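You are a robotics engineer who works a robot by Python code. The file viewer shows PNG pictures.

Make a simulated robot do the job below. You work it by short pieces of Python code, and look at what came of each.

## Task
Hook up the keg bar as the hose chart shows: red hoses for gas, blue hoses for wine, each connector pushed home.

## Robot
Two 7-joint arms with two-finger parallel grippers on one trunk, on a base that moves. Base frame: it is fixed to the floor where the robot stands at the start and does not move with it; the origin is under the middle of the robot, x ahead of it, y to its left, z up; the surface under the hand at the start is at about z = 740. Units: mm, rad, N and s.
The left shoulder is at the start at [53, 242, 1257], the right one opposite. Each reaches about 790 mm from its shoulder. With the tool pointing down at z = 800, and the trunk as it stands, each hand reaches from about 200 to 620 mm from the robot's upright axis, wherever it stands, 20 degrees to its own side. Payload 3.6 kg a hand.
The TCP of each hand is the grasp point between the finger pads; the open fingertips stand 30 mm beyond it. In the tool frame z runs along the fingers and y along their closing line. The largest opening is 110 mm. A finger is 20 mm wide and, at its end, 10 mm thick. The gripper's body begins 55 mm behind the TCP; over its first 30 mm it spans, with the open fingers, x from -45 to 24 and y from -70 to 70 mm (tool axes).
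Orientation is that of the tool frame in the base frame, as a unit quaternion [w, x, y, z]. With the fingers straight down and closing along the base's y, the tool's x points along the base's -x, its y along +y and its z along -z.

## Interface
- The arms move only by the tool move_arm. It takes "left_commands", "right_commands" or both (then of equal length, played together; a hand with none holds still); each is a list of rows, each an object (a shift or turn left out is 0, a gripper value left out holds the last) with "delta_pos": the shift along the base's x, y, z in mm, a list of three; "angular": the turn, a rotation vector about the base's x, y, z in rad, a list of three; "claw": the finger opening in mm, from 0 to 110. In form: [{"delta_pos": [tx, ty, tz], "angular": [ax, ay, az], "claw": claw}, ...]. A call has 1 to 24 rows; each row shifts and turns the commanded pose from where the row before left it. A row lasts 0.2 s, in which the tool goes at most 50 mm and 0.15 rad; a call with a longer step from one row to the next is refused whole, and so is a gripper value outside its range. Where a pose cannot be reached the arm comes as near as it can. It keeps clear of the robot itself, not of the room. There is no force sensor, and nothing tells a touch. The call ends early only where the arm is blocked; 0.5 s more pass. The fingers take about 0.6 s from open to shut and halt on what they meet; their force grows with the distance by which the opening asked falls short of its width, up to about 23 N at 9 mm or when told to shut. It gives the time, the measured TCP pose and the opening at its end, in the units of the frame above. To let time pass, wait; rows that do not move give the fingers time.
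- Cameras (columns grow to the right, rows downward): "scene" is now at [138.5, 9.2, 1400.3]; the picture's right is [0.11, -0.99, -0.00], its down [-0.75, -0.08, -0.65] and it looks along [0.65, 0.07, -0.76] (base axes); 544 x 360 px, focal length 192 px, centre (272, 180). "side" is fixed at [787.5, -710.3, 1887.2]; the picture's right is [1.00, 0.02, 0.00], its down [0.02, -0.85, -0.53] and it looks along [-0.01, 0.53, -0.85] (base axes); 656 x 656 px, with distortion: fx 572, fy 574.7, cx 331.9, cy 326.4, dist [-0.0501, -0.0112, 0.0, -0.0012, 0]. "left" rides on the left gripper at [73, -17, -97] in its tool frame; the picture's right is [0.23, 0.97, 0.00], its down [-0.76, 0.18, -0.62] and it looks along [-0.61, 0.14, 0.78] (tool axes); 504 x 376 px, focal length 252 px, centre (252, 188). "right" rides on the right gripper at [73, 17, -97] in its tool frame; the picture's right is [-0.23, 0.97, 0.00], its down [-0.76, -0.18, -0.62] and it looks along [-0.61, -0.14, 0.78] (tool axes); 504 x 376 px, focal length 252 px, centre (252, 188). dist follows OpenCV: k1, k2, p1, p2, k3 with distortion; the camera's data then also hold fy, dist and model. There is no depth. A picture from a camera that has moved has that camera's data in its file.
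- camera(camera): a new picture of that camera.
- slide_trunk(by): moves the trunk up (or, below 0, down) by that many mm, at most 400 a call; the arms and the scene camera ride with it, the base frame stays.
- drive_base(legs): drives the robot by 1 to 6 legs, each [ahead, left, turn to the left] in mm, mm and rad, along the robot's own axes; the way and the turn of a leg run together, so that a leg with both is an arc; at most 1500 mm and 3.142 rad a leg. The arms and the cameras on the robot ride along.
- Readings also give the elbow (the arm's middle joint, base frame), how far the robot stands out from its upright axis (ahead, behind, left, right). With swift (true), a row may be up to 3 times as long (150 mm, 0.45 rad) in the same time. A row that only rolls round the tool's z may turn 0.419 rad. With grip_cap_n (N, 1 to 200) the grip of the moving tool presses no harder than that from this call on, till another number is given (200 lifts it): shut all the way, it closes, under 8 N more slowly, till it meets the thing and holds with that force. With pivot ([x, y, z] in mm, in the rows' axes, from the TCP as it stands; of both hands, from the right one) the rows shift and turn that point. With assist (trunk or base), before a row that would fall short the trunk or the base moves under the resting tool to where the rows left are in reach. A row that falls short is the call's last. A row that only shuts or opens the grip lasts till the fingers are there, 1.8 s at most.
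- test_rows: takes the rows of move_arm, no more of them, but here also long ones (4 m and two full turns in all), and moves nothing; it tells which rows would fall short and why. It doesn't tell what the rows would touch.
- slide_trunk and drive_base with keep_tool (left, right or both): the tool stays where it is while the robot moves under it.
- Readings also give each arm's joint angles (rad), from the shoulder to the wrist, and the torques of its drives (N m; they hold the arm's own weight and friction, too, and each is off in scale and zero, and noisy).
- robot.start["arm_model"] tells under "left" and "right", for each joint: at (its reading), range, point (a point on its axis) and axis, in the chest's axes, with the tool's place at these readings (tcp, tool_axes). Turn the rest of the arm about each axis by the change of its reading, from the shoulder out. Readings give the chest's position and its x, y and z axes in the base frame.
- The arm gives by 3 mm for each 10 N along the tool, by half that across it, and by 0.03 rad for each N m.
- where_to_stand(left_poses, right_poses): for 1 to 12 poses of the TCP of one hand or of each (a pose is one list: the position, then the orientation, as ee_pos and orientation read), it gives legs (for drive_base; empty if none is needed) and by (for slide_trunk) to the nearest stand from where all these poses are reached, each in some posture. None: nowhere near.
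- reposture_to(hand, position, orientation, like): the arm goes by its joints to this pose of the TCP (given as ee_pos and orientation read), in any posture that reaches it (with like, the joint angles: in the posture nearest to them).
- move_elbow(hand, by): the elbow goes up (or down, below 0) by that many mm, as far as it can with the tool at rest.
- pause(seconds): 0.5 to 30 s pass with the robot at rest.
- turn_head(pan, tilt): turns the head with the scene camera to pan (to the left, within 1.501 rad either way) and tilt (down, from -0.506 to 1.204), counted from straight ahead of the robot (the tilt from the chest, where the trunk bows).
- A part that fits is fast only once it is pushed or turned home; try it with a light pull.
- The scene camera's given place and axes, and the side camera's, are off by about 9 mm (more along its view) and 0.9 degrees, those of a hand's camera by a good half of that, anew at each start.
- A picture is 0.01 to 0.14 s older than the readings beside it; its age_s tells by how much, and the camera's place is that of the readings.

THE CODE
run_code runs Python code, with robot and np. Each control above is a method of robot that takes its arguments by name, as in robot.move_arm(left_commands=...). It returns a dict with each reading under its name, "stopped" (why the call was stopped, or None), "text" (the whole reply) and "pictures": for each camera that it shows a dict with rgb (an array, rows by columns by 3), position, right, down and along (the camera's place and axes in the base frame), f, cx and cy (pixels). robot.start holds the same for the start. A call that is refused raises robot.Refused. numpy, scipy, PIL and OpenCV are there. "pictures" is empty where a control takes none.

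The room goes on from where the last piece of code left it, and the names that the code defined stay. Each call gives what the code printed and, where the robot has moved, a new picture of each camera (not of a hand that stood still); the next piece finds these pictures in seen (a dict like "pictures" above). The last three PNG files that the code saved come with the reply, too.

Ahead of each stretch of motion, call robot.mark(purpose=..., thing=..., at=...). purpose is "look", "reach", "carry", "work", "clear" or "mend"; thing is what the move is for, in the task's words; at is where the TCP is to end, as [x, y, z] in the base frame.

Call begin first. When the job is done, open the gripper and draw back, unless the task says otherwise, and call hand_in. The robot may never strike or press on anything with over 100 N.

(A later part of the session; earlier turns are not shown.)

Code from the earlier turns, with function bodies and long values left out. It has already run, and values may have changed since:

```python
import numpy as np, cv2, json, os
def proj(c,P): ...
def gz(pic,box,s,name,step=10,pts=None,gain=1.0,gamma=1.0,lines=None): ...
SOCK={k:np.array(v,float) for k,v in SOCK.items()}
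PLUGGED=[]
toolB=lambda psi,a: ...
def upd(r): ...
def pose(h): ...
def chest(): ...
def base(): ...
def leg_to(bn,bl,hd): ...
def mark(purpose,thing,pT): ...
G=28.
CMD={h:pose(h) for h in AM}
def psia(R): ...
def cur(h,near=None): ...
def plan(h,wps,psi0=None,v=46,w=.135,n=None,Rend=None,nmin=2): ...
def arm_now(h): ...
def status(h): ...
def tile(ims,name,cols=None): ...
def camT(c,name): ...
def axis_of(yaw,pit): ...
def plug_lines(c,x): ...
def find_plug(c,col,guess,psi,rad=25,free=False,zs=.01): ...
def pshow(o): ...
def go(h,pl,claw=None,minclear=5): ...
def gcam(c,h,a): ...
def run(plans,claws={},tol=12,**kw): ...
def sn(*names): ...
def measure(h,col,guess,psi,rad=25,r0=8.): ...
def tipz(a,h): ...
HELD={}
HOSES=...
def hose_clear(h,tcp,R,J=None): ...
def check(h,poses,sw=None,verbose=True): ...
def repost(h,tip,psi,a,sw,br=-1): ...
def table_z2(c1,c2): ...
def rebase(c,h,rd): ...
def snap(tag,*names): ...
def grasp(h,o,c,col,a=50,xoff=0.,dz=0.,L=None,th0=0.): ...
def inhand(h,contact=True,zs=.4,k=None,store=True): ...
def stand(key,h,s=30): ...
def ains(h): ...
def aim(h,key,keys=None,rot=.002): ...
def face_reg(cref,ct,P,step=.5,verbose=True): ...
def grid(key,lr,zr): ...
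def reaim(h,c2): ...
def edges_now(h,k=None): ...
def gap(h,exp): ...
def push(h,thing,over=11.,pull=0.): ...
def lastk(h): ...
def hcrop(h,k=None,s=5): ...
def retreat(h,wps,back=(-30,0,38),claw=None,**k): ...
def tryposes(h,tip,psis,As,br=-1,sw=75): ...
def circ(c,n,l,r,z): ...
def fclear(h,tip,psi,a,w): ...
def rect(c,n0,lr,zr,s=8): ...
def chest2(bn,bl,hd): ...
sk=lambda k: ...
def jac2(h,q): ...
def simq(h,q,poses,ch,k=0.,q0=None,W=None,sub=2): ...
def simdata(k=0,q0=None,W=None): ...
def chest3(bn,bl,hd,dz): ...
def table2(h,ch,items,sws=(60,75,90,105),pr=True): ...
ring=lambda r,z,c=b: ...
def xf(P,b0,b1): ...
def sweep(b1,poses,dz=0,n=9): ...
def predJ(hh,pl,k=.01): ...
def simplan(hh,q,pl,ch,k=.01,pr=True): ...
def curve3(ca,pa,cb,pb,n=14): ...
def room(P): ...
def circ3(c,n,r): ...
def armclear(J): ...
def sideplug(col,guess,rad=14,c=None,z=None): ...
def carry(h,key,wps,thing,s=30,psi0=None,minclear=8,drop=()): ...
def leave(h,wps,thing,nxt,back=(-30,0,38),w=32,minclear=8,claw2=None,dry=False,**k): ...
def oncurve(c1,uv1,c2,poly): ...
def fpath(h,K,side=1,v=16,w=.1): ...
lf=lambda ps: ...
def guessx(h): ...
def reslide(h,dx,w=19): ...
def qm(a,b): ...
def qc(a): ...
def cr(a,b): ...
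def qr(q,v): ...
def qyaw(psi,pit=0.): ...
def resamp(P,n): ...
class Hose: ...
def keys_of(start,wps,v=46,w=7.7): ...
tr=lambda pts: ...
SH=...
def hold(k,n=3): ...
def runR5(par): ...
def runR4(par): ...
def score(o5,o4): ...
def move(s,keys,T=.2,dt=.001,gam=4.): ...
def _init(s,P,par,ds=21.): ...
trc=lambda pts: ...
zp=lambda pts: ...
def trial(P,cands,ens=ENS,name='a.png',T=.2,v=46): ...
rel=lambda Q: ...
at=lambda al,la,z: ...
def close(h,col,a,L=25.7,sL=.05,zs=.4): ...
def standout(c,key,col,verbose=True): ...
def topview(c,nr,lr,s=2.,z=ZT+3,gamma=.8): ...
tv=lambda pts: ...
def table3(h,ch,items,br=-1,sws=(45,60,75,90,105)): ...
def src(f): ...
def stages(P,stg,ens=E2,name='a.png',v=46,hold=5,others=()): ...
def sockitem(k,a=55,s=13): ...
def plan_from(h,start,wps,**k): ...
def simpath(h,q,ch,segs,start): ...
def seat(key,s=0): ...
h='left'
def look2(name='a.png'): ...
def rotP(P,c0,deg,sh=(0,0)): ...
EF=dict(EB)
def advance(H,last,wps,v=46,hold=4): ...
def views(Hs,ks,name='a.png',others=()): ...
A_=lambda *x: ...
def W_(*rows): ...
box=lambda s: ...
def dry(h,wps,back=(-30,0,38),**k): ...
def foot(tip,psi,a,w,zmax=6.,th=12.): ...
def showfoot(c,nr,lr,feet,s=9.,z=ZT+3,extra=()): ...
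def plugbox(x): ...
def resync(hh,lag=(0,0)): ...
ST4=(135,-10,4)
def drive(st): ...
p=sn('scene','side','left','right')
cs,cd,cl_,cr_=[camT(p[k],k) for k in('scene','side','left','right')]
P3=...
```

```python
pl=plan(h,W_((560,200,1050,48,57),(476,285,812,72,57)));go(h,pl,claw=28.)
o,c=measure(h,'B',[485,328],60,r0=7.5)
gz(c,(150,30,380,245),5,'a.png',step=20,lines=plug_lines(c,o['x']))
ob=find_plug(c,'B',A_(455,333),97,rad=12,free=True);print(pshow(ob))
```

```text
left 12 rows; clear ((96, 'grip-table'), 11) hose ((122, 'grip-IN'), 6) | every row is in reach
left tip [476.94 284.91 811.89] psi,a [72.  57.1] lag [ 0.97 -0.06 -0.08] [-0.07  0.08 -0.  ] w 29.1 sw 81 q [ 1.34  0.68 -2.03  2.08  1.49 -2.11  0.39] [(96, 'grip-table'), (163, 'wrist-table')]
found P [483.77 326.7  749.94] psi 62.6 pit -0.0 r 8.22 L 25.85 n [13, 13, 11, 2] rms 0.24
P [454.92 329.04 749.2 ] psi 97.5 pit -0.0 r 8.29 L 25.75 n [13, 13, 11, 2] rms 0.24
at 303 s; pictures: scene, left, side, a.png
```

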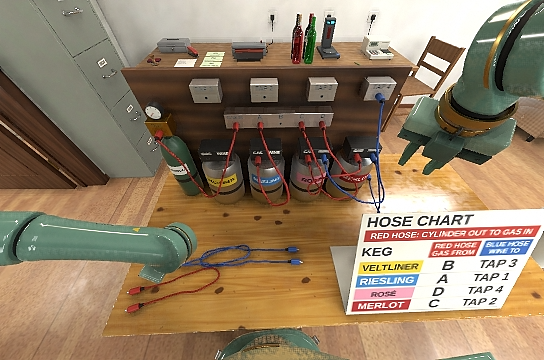

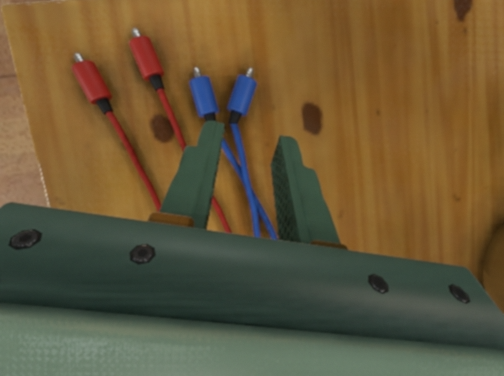

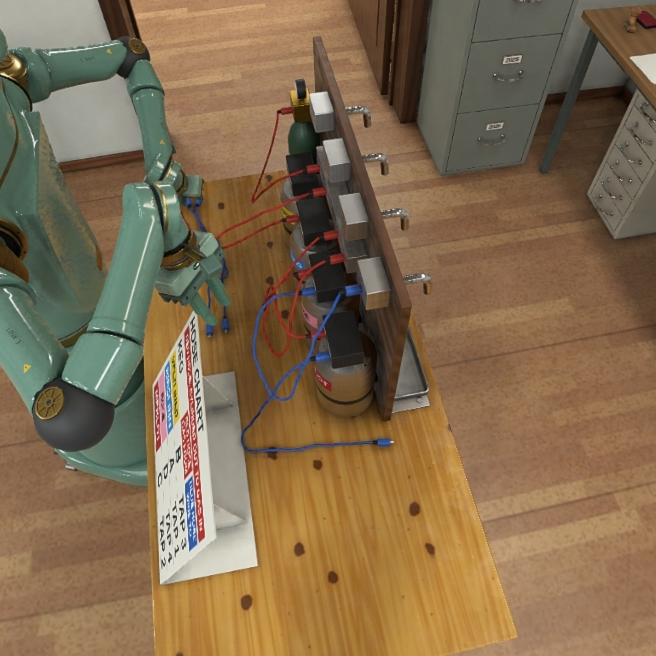

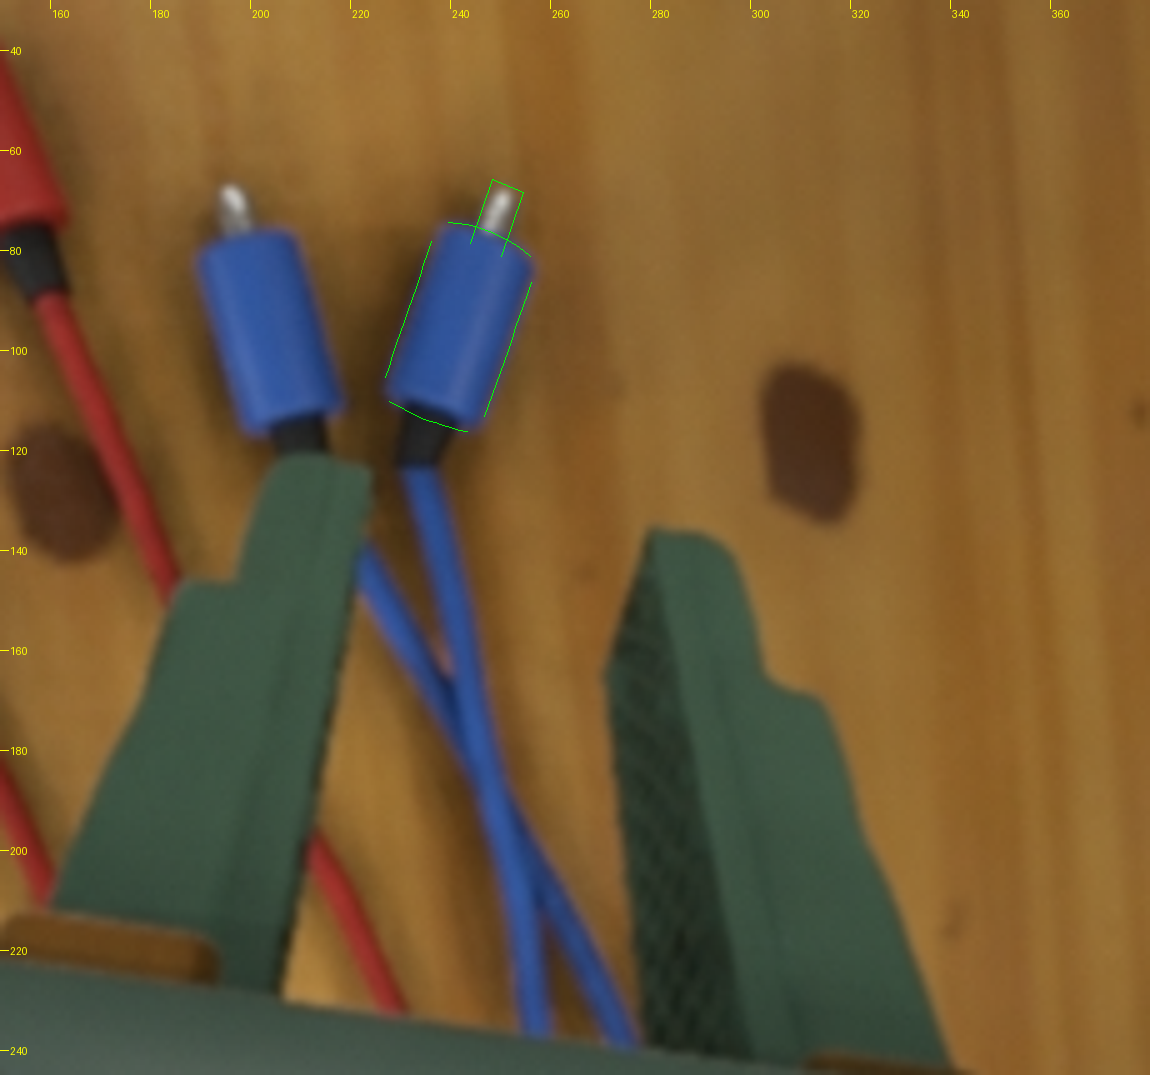

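```python
x=o['x'];d=axis_of(x[3],0);ims=[]
for s,off,psi,w in ((0,0,63,19),(8,1.5,66,20),(15,1.5,68,21)):
    tip=x[:3]+d*s+off*A_(d[1],-d[0],0)
    ims.append(showfoot(c,(435,515),(295,370),[foot(tip,psi,57,w,zmax=12),foot(tip,psi,57,w)],s=7,extra=[plugbox(x),plugbox(ob['x'])]))
tile(ims,'a.png')
```

```text
at 303 s; pictures: a.png
```

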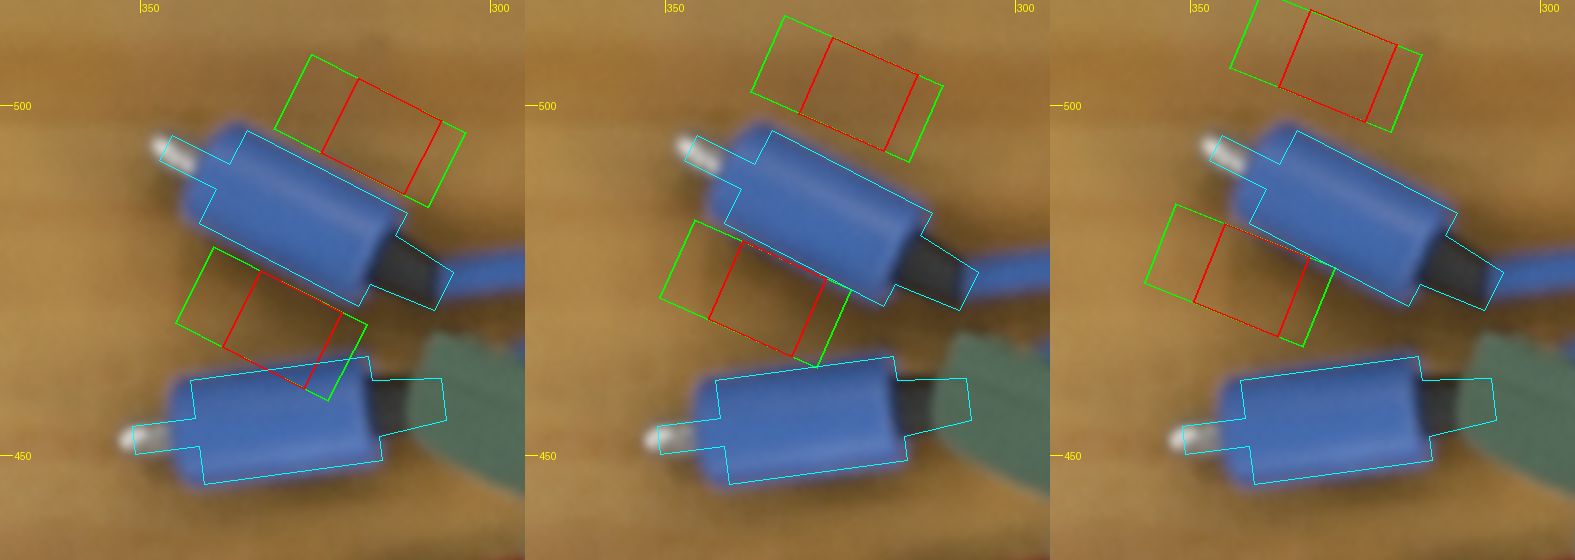

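```python
def hover(h,tipxy,psi,w,dz=13,a=57,v=18):
    pc,Rc=pose(h);tipc=pc+G*Rc[:,2];tgt=cur(h)[0]+(A_(*tipxy[:2],0)-tipc);tgt[2]=tipz(a,h)+dz
    P=cur(h)[0];wp=[(tgt+[0,0,10]-.2*(tgt-P)*[1,1,0],psi,a)] if P[2]-tgt[2]>30 else []
    go(h,plan(h,wp+[(tgt,psi,a)],v=v,w=.1),claw=float(w))
hover(h,x[:3]+d*11+.5*A_(d[1],-d[0],0),64,21)
o,c=measure(h,'B',x[:2],63,r0=7.5);x=o['x'];pc,Rc=pose(h);tipc=pc+G*Rc[:,2];print(tipc,psia(Rc))
a=gz(c,(170,80,320,235),4.5,None,step=20,lines=plug_lines(c,x))
tile([a,showfoot(c,(435,515),(295,370),[foot(tipc,psia(Rc)[0],57,21,zmax=12),foot(tipc,psia(Rc)[0],57,21)],s=8.7,extra=[plugbox(x),plugbox(ob['x'])])],'a.png')
```

```text
left 6 rows; clear ((45, 'grip-table'), 5) hose ((140, 'grip-IN'), 2) | every row is in reach
left tip [488.99 334.8  761.54] psi,a [63.9 56.9] lag [ 0.65 -1.56  0.15] [ 0.12  0.05 -0.13] w 20.5 sw 75 q [ 1.24  0.8  -2.06  1.97  1.12 -1.83  0.04] [(45, 'grip-table'), (112, 'wrist-table')]
found P [483.68 325.7  749.2 ] psi 63.7 pit 0.0 r 7.51 L 26.37 n [13, 13, 11, 11] rms 0.37
[488.99 334.8  761.54] (np.float64(63.872074806594895), np.float64(56.91112514347242))
at 305 s; pictures: scene, left, side, a.png
```

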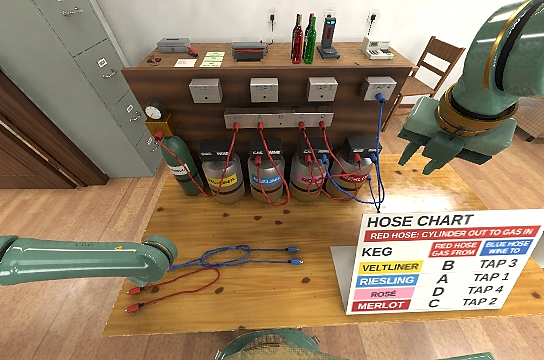

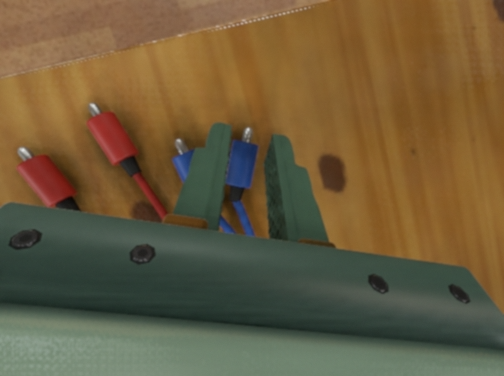

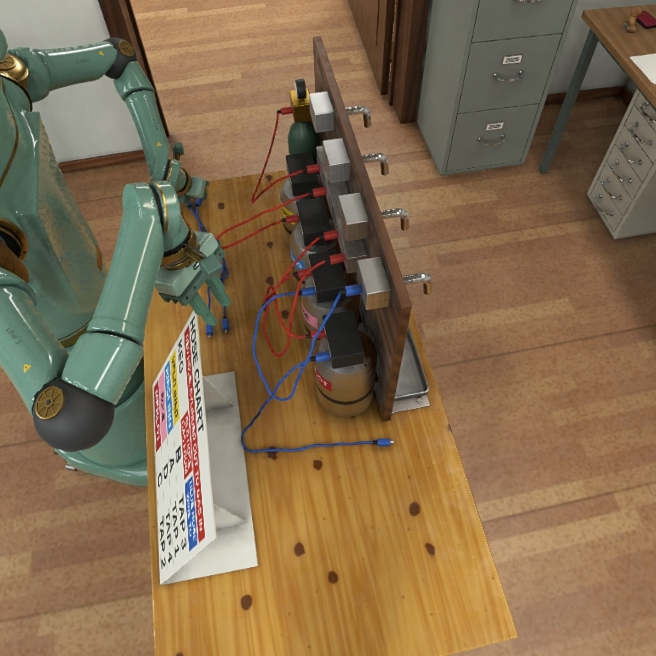

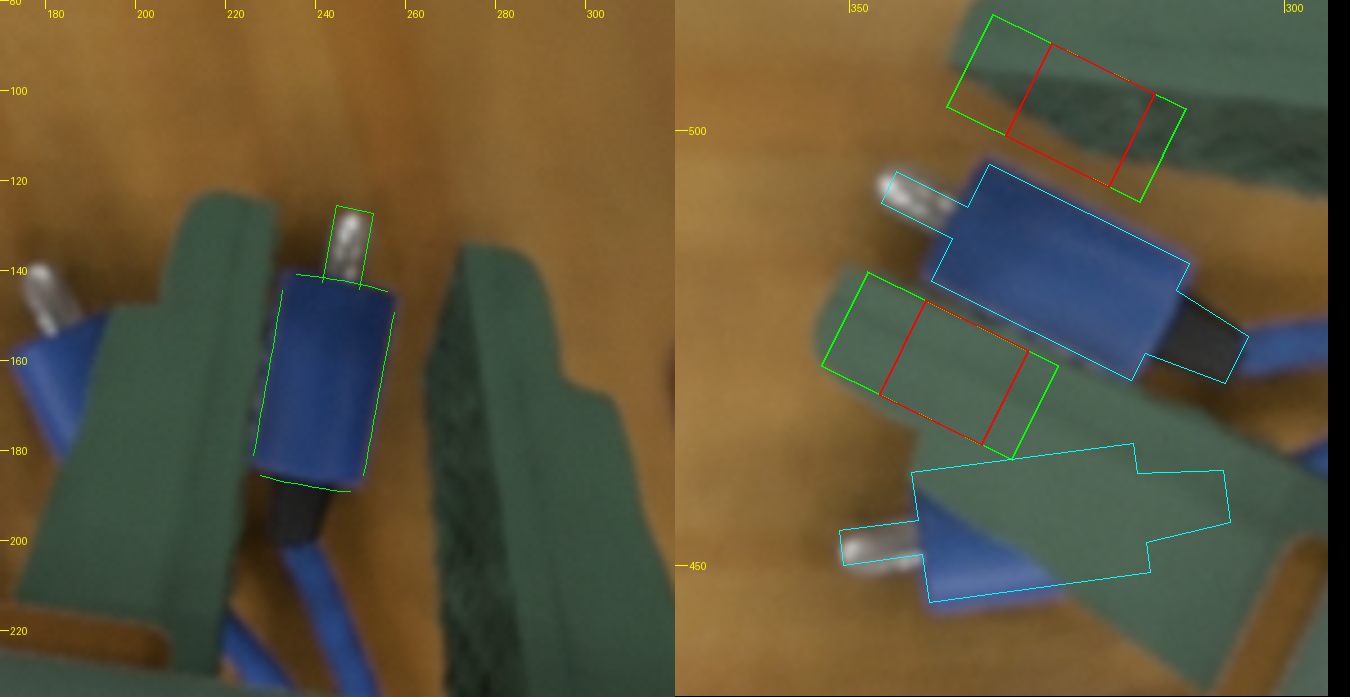

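```python
d=axis_of(x[3],0);P=cur(h)[0];z_=tipz(57,h);fin=P+(x[:3]-tipc)-d*2.6;fin[2]=z_;mid_=P-d*1;mid_[2]=z_+1.5
run({h:plan(h,[(mid_,64,57),(fin,64,57)],v=7,w=.1)});status(h)
Hh,ims=close(h,'B',57);tile(ims,'a.png');print({k:v for k,v in Hh.items() if np.isscalar(v)})
```

```text
left tip [483.1  325.8  748.62] psi,a [63.8 57. ] lag [1.2  0.91 0.25] [ 0.03  0.01 -0.15] w 20.5 sw 76 q [ 1.21  0.76 -2.06  1.95  1.1  -1.83  0.07] [(32, 'grip-table'), (100, 'wrist-table')]
left tip [483.38 325.63 748.42] psi,a [63.8 57. ] lag [1.47 0.75 0.05] [ 0.03  0.01 -0.15] w 14.3 sw 76 q [ 1.21  0.75 -2.06  1.94  1.11 -1.83  0.07] [(32, 'grip-table'), (99, 'wrist-table')]
tilt fit x 1.98 z 0.20 pitch -1.4 L 25.70  pin z -0.25 res [ 0.3 -0.5  1.2 -1.  -0.2  0.1 -0.1]
{'col': 'B', 'r': 7.5, 'L': np.float64(25.703053987440665), 'a': 57, 'x': np.float64(1.976887988131916), 'th': np.float64(-0.024292815855440842), 'sL': 0.05, 'z': np.float64(0.20360548025914724), 'pic': '157', 'z0': np.float64(-0.0637665029378468)}
at 307 s; pictures: scene, left, side, a.png
```

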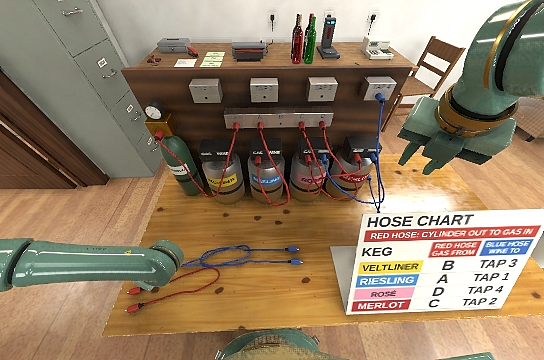

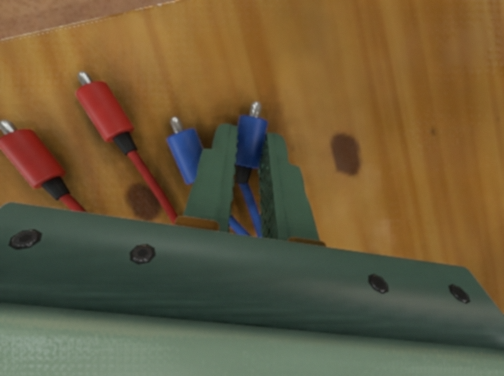

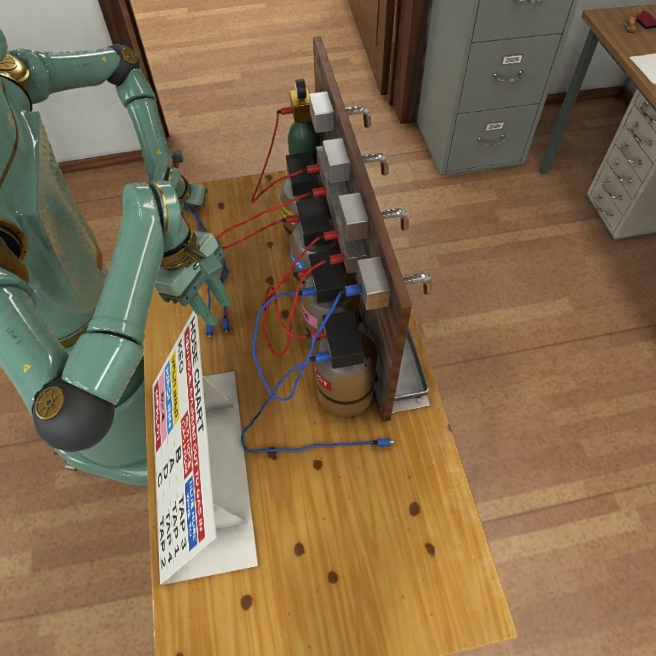

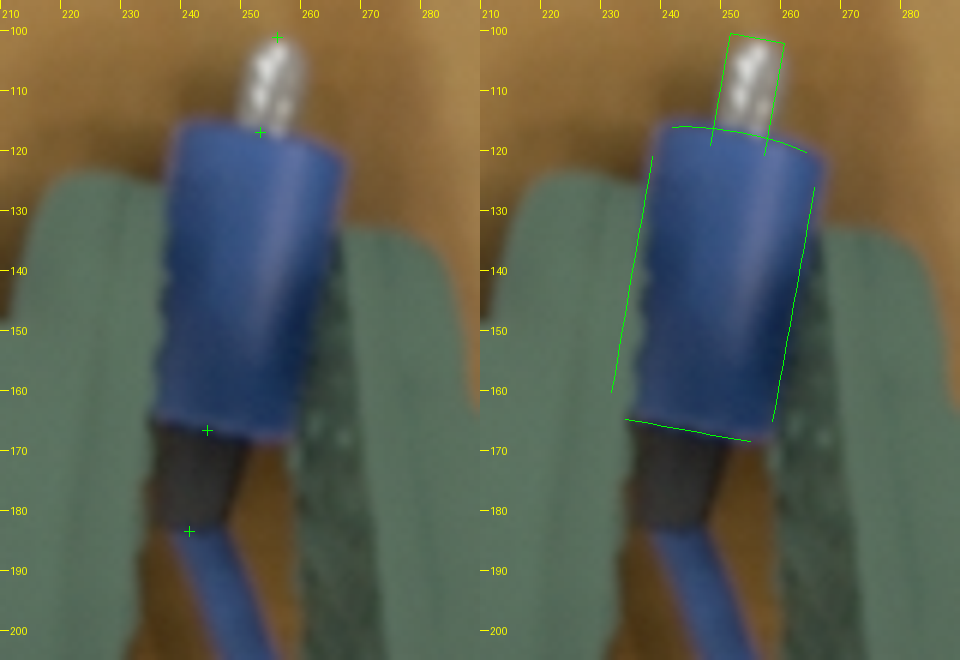

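```python
Hh.update(th=np.radians(-.7),z=.1)
PB1=np.array([(477,305),(478,250),(481,190),(480,150),(484,100),(493,62),(512,46),(531,58),(530,100),(520,150),(502,200),(480,255),(456,307)],float);print(np.linalg.norm(np.diff(PB1,axis=0),axis=1).sum())
st=(483,326,749,64);Hs=[];ks=[]
CAND=[[(484,305,830,62,57),(490,150,990,50,60),(490,-20,1050,38,64),(540,-100,1065,20,62),(630,-75,1050,5,58),(665,-50,1020,0,56)],
      [(484,305,830,62,57),(470,150,960,50,60),(475,-10,1000,40,66),(530,-100,1045,20,62),(630,-75,1050,5,58),(665,-50,1020,0,56)]]
for w in CAND:
    H=Hose(PB1,EF);k=advance(H,st,[x[:4] for x in w],v=42);advance(H,w[-1][:4],[(690,-42,960,0),seat('W2')],v=14,hold=10);Hs.append(H);ks.append(k)
    pl=dry(h,W_(*w),back=None)
SH['B1']=PB1
views(Hs,ks,others=['B1','B3','R1'])
```

```text
554.2707407004099
sim sw [ 78  80  82  84  83  82  80  79  78  78  78  80  84  91 101 112 117 118] margin 0.15 row 13 joint 2 arm (158, 'table') all (52, 'grip-table') hose (1, 'grip-A')
left 18 rows; clear ((52, 'grip-table'), 0) hose ((1, 'grip-A'), 17) | every row is in reach
sim sw [ 78  80  82  84  84  82  81  81  82  83  84  85  89  95 104 114 119 119] margin 0.14 row 12 joint 2 arm (158, 'table') all (52, 'grip-table') hose (1, 'grip-A')
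left 18 rows; clear ((52, 'grip-table'), 0) hose ((1, 'grip-A'), 17) | every row is in reach
n [465. 470. 478. 494. 523.] l [ 91. 135. 166. 178. 223.] z [749. 749. 749. 749. 749.] psi [106. 114. 130. 133. 140.]
n [460. 465. 471. 490. 515.] l [ 85. 126. 165. 180. 232.] z [749. 749. 749. 749. 749.] psi [106. 114. 133. 138. 145.]
at 307 s; pictures: scene, side, a.png
```

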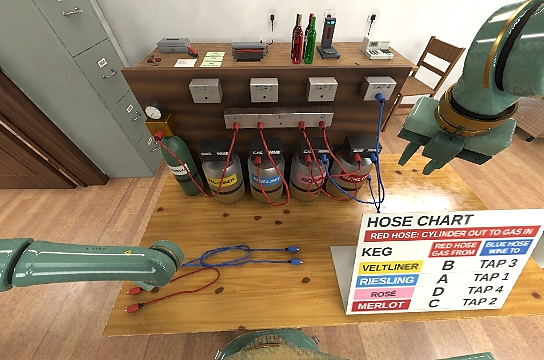

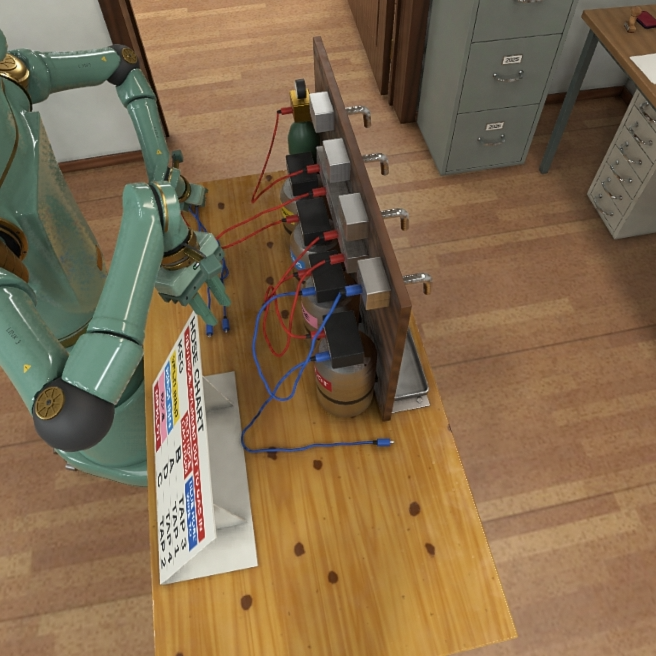

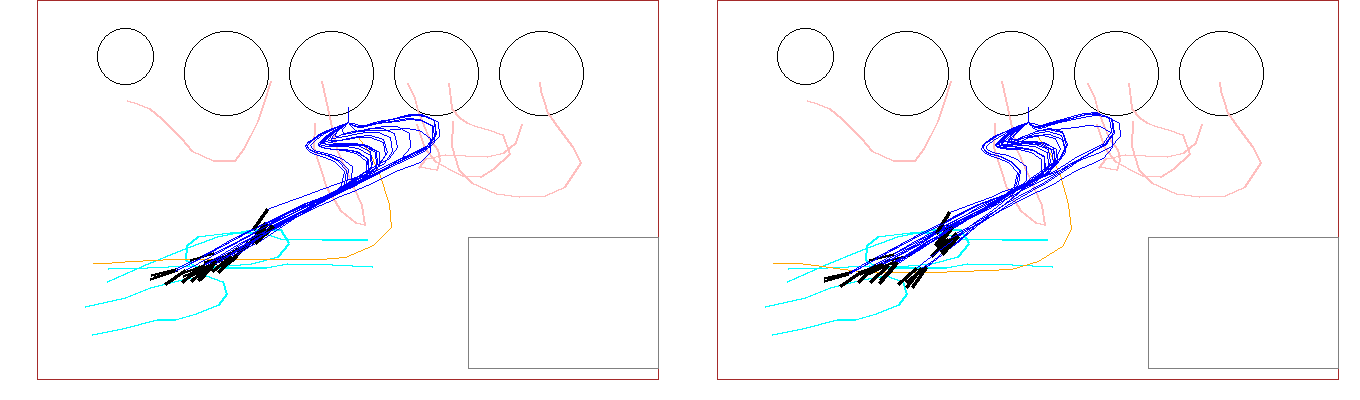

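```python
w=[(484,305,825,62,57),(488,140,950,56,60),(500,-25,1025,52,64),(555,-80,1042,38,62),(620,-66,1040,14,58),(668,-51,1018,0,56.3)]
pl=plan(h,W_(*w),v=42);simplan(h,arm_now(h)[0],pl,chest())
for i,(p_,R_) in enumerate(pl): print(i,(p_+G*R_[:,2]).round(),hose_clear(h,p_,R_)[0])
mark('carry','blue hose to the Riesling WINE socket',stand('W2',h)-G*toolB(0,56)[:,2]);go(h,pl)
p=look2();cs=camT(p['scene'],'scene');tile([topview(cs,(320,700),(-300,410),s=2.)],'b.png')
im=aim(h,'W2',keys=['G1','W1','W2']);tile([im],'c.png')
```

```text
sim sw [ 78  80  82  84  84  84  82  81  80  79  78  78  80  85  91  96 103 110 115 116] margin 0.12 row 13 joint 2 arm (156, 'table') all (50, 'grip-table') hose (2, 'grip-A')
0 [482. 322. 767.] (147, 'grip-IN')
1 [483. 315. 799.] (143, 'grip-IN')
2 [484. 298. 837.] (136, 'grip-IN')
3 [485. 271. 868.] (134, 'grip-IN')
4 [486. 238. 893.] (133, 'grip-IN')
5 [486. 202. 915.] (125, 'grip-IN')
6 [487. 166. 936.] (120, 'grip-IN')
7 [488. 130. 956.] (109, 'grip-A')
8 [490.  93. 975.] (85, 'grip-A')
9 [492.  55. 993.] (71, 'grip-A')
10 [ 495.   16. 1009.] (56, 'grip-A')
11 [ 500.  -22. 1024.] (30, 'grip-A')
12 [ 520.  -57. 1035.] (29, 'grip-A')
13 [ 549.  -79. 1042.] (30, 'grip-A')
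14 [ 572.  -79. 1042.] (20, 'grip-A')
15 [ 592.  -74. 1041.] (14, 'grip-A')
16 [ 611.  -68. 1040.] (12, 'grip-A')
17 [ 634.  -62. 1036.] (5, 'grip-A')
18 [ 656.  -55. 1025.] (3, 'grip-A')
19 [ 668.  -51. 1018.] (2, 'grip-A')
left 20 rows; clear ((50, 'grip-table'), 0) hose ((2, 'grip-A'), 19) | every row is in reach
left tip [ 668.98  -51.35 1019.16] psi,a [-0.  56.1] lag [ 0.9  -0.26  1.11] [-0.2  -0.2  -0.03] w 14.3 sw 111 q [ 1.4  -0.02 -1.33  1.56  1.39 -2.07 -1.11] [(83, 'grip-plugA'), (95, 'cam-tap2')]
edge change since grasp [-0.6 -0.2 -0.3]
poor ring W1 0.25
poor ring W2 0.59
Traceback (most recent call last):
  File "code59", line 10, in aim
    c2,uvs=cam_rel(c,h,keys or ring_keys(key),rot=rot);R=camR(c2)@camR(cg).T
           ~~~~~~~^^^^^^^^^^^^^^^^^^^^^^^^^^^^^^^^^^^^
  File "code31", line 26, in cam_rel
    s=least_squares(f,np.zeros(6),x_scale=[1,1,1,.01,.01,.01]);c2=adj(ct,s.x)
  File "code31", line 25, in <lambda>
    f=lambda d:np.r_[((proj(adj(ct,d),P)-uvs)/.15).ravel(),d[:3]/[2,2,1.5],d[3:]/rot]
                       ~~~~^^^^^^^^^^^^^
  File "code3", line 10, in proj
    P=np.atleast_2d(np.asarray(P,float)); q=(P-c['position'])@camR(c)
                                             ~^~~~~~~~~~~~~~
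ValueError: operands could not be broadcast together with shapes (1,0) (3,)
at 311 s; pictures: scene, left, side, a.png, b.png
```

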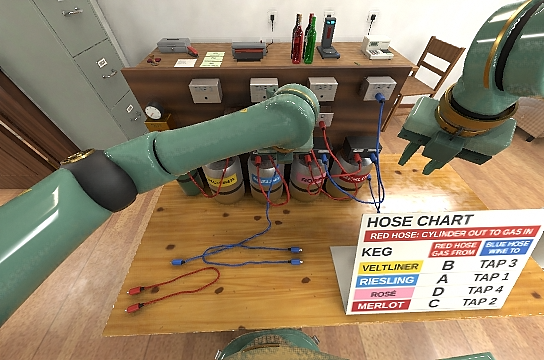

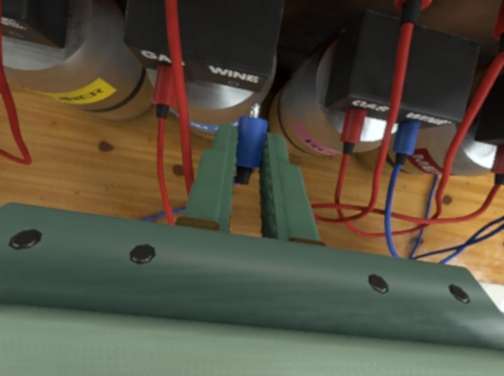

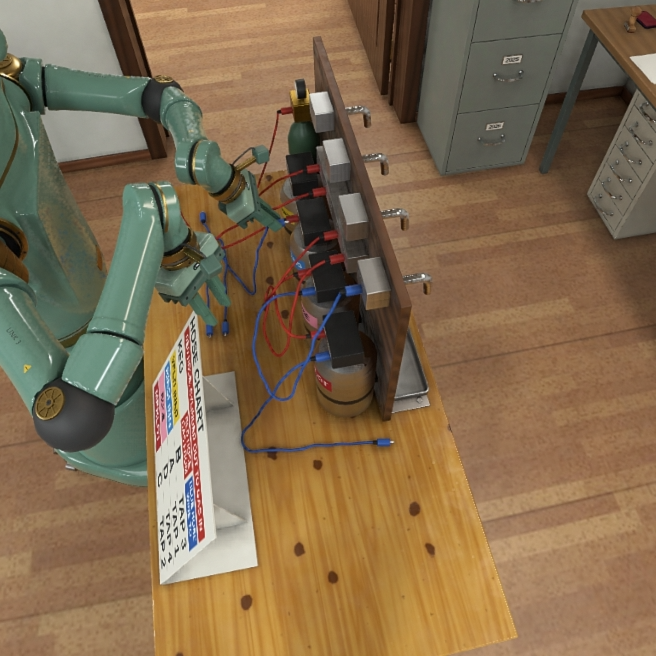

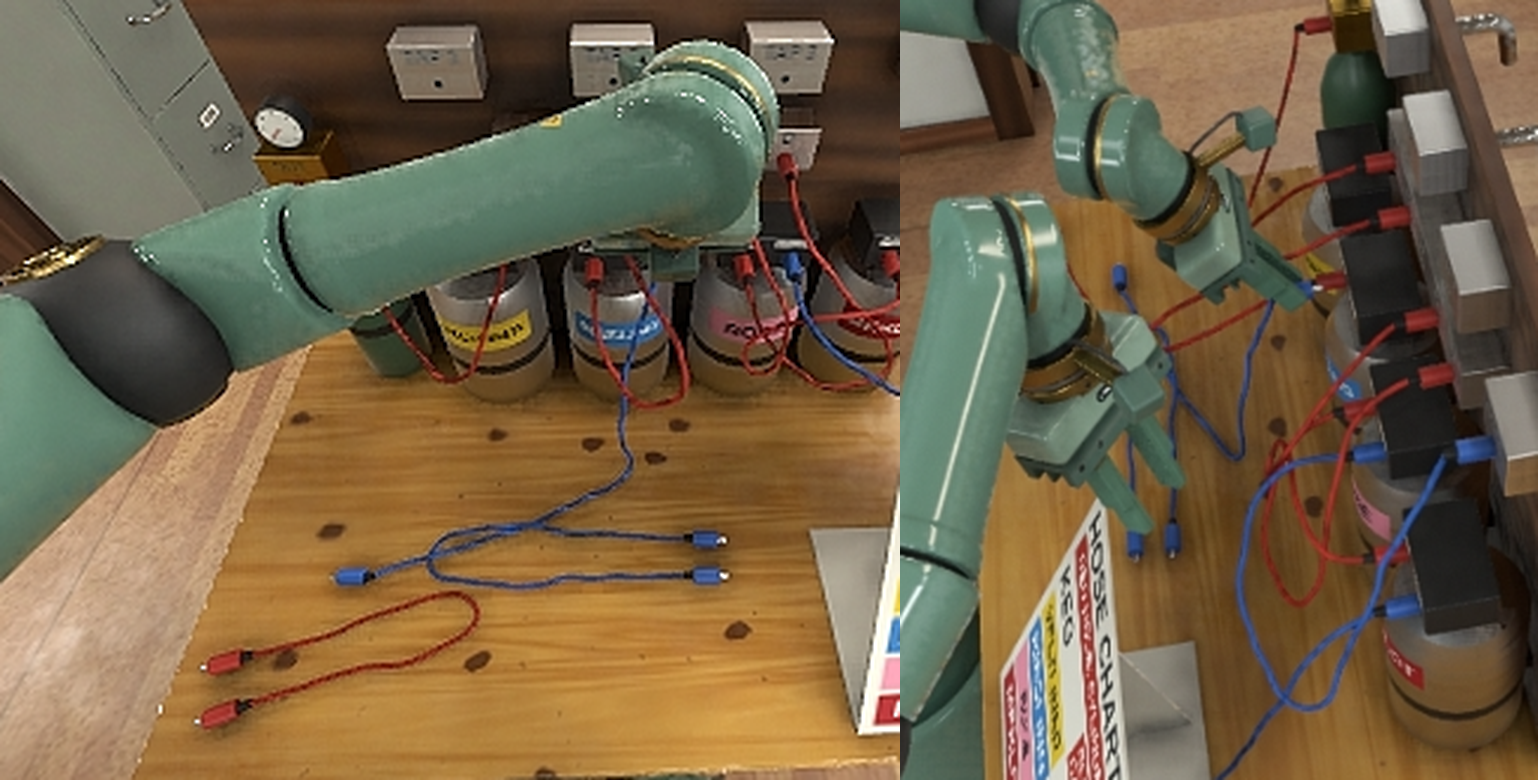

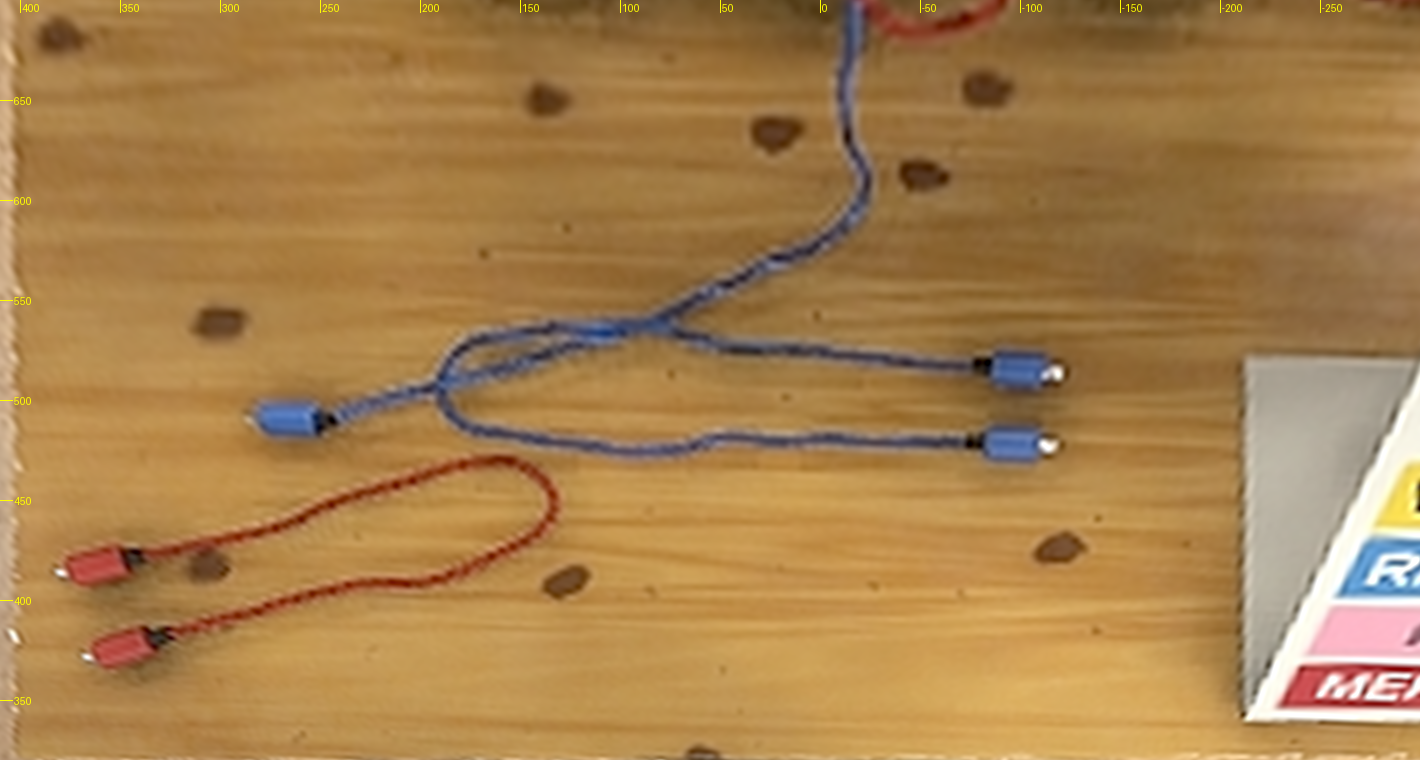

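```python
a1=ains(h);pl=plan(h,W_((674,-43,978,0,a1)),v=18);go(h,pl)
p=sn(h);c=camT(p[h],h)
gz(c,(0,0,380,200),4,'b.png',step=20,gamma=.6,pts=list(proj(c,np.array([SOCK['W2'],SOCK['W1']]))))
im=aim(h,'W2',keys=['W1','W2']);tile([im],'a.png')
```

```text
left 4 rows; clear ((52, 'grip-plugG2'), 3) hose ((-7, 'grip-A'), 2) | every row is in reach
left tip [674.46 -43.92 977.56] psi,a [ 0.1 56.1] lag [ 0.38 -0.85 -0.49] [-0.23 -0.19  0.08] w 14.3 sw 112 q [ 1.33  0.01 -1.38  1.54  1.27 -1.97 -1.17] [(51, 'grip-plugG2'), (87, 'cam-tap2')]
edge change since grasp [-0.5 -0.4 -0.3]
rings ['W2'] cam shift [0.52 0.03 0.09] [0.01 0.   0.  ] res 0.00 sd z 1.42
offset to socket [-29.86  -5.56  19.12] axis [0.05 0.18]
at 313 s; pictures: scene, left, side, b.png, a.png
```

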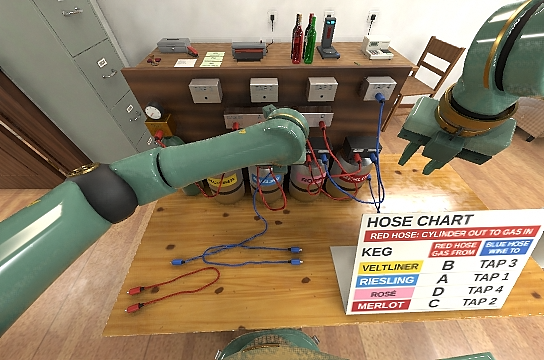

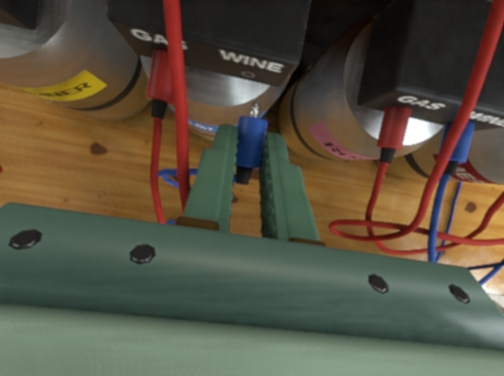

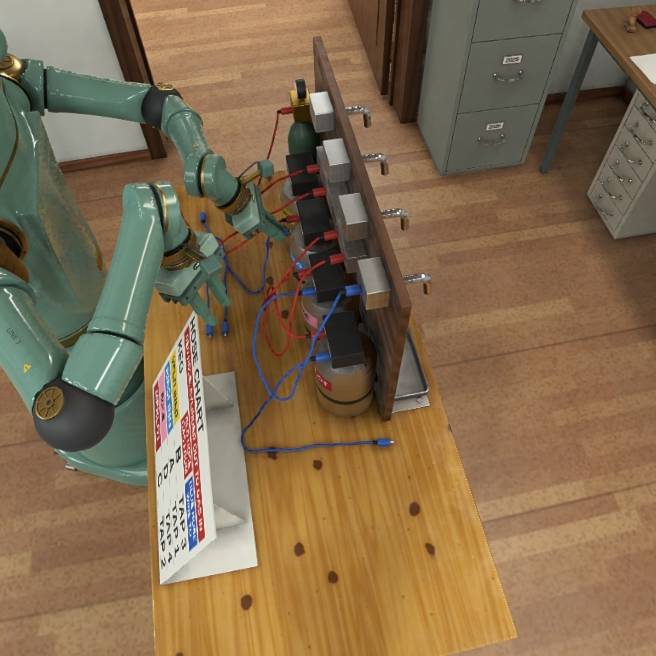

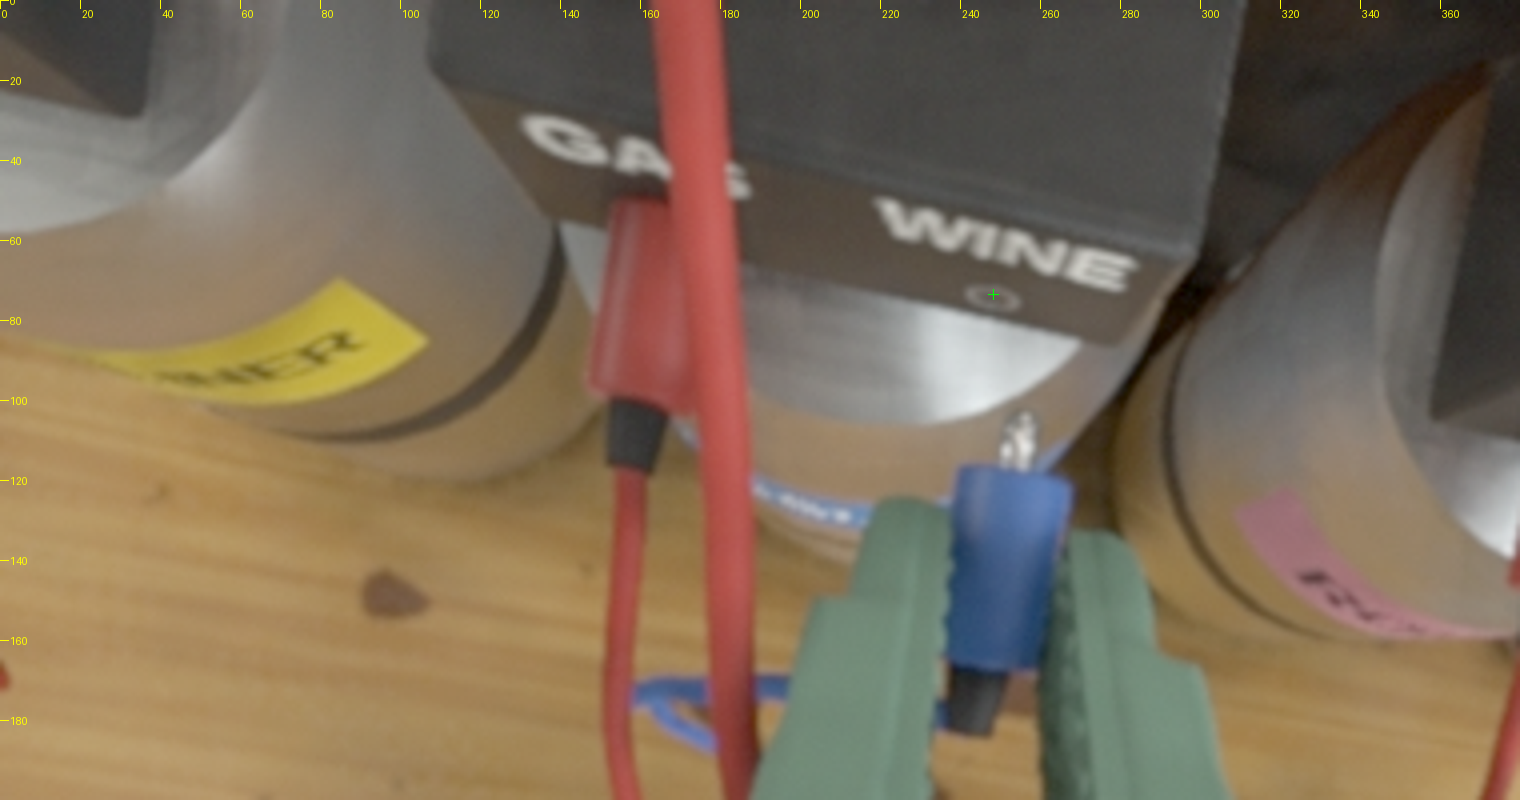

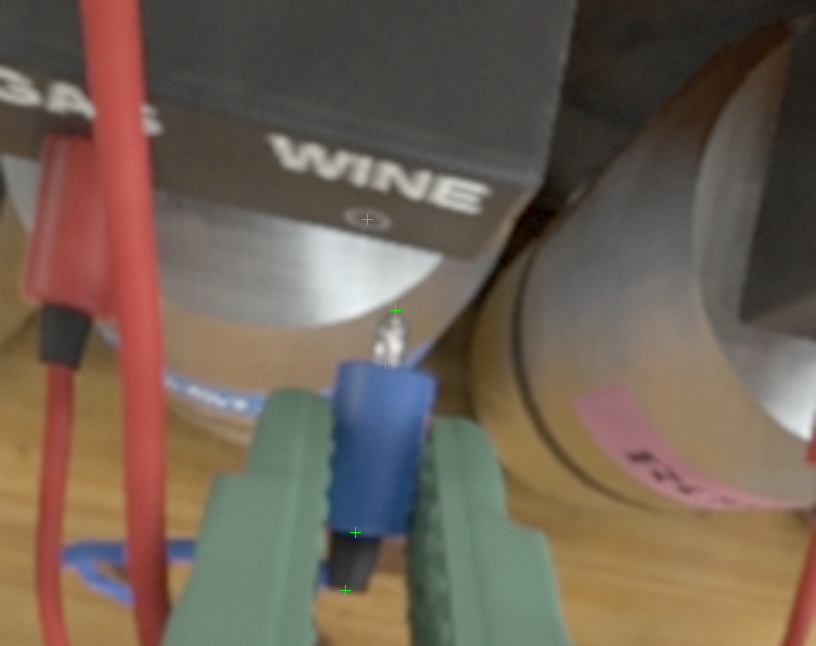

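```python
standout(Hh['cref'],'G2','R');standout(Hh['cref'],'G3','R')
def lineup(h,thing,g=16.):
    Hh=HELD[h];e=Hh['err'].copy();p0,R0=CMD[h];dx=-e[0]-g;lat=A_(0,-e[1],-e[2]);m0=pose(h)[0]
    mark('work',thing,p0+lat+[-e[0],0,0])
    run({h:[(p0+lat*s+[dx*t,0,0],R0) for s,t in((.35,.25),(.8,.65),(1,1))]})
    rd=e+pose(h)[0]-m0;gg,q,F=gap(h,g);print('by readings',rd);Hh['now']=np.array([(gg[0]+rd[0])/2 if q<.8 else gg[0],gg[1] if q>.75 else (gg[1]+rd[1])/2,rd[2]]);return gg,q
def home(h,fix=(0,0),over=11.):
    Hh=HELD[h];p0,R0=CMD[h];g0=-Hh['now'][0];lat=A_(0,*fix);ims=[hcrop(h)];Hh.update(p0=p0+lat+[g0,0,0],R0=R0)
    run({h:[(p0+lat+[x,0,0],R0) for x in (g0-12.5,g0-8,g0-3.5,g0+1)]},tol=16)
    g,q,F=gap(h,5);ims.append(hcrop(h))
    if g[0]<-7.5 or q<.6 or F[0]>19: tile(ims,'a.png');raise RuntimeError('pin not in')
    run({h:[(p0+lat+[g0+x,0,0],R0) for x in (1+(over-1)*.55,over)]},tol=20)
    g,q,F=gap(h,0);ims.append(hcrop(h));Hh['seat']=g
    if g[0]<-1.3: tile(ims,'a.png');raise RuntimeError('not home')
    run({h:[(p0+lat+[g0+x,0,0],R0) for x in (over*.4,0)]},tol=20)
    g,q,F=gap(h,0);ims.append(hcrop(h));tile(ims,'a.png');PLUGGED.append(Hh['key']);status(h);standout(Hh['cnow'],Hh['key'],Hh['col'])
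lineup(h,'blue hose connector into the Riesling WINE socket');status(h)
gz(Hh['cnow'],(150,20,380,220),4.5,'a.png',step=20,gamma=.65,pts=list(proj(Hh['cnow'],np.array([SOCK['W2']]))))
```

```text
G2 [27.11 36.48]
G3 [26.91 36.  ]
front-socket [-16.01  -0.02   0.08] match 0.77 force [ 0.2 -0.2 -0.3] lag [ 0.4 -0.7 -0.7] slip [ 0.1 -0.1  0.1]
by readings [-15.96   0.15  -0.18]
left tip [688.32 -38.13 958.23] psi,a [ 0.2 56.2] lag [ 0.42 -0.7  -0.67] [-0.14 -0.09  0.22] w 14.3 sw 112 q [ 1.31  0.01 -1.39  1.48  1.2  -1.87 -1.24] [(27, 'grip-plugG2'), (73, 'cam-tap2')]
at 314 s; pictures: scene, left, side, a.png
```

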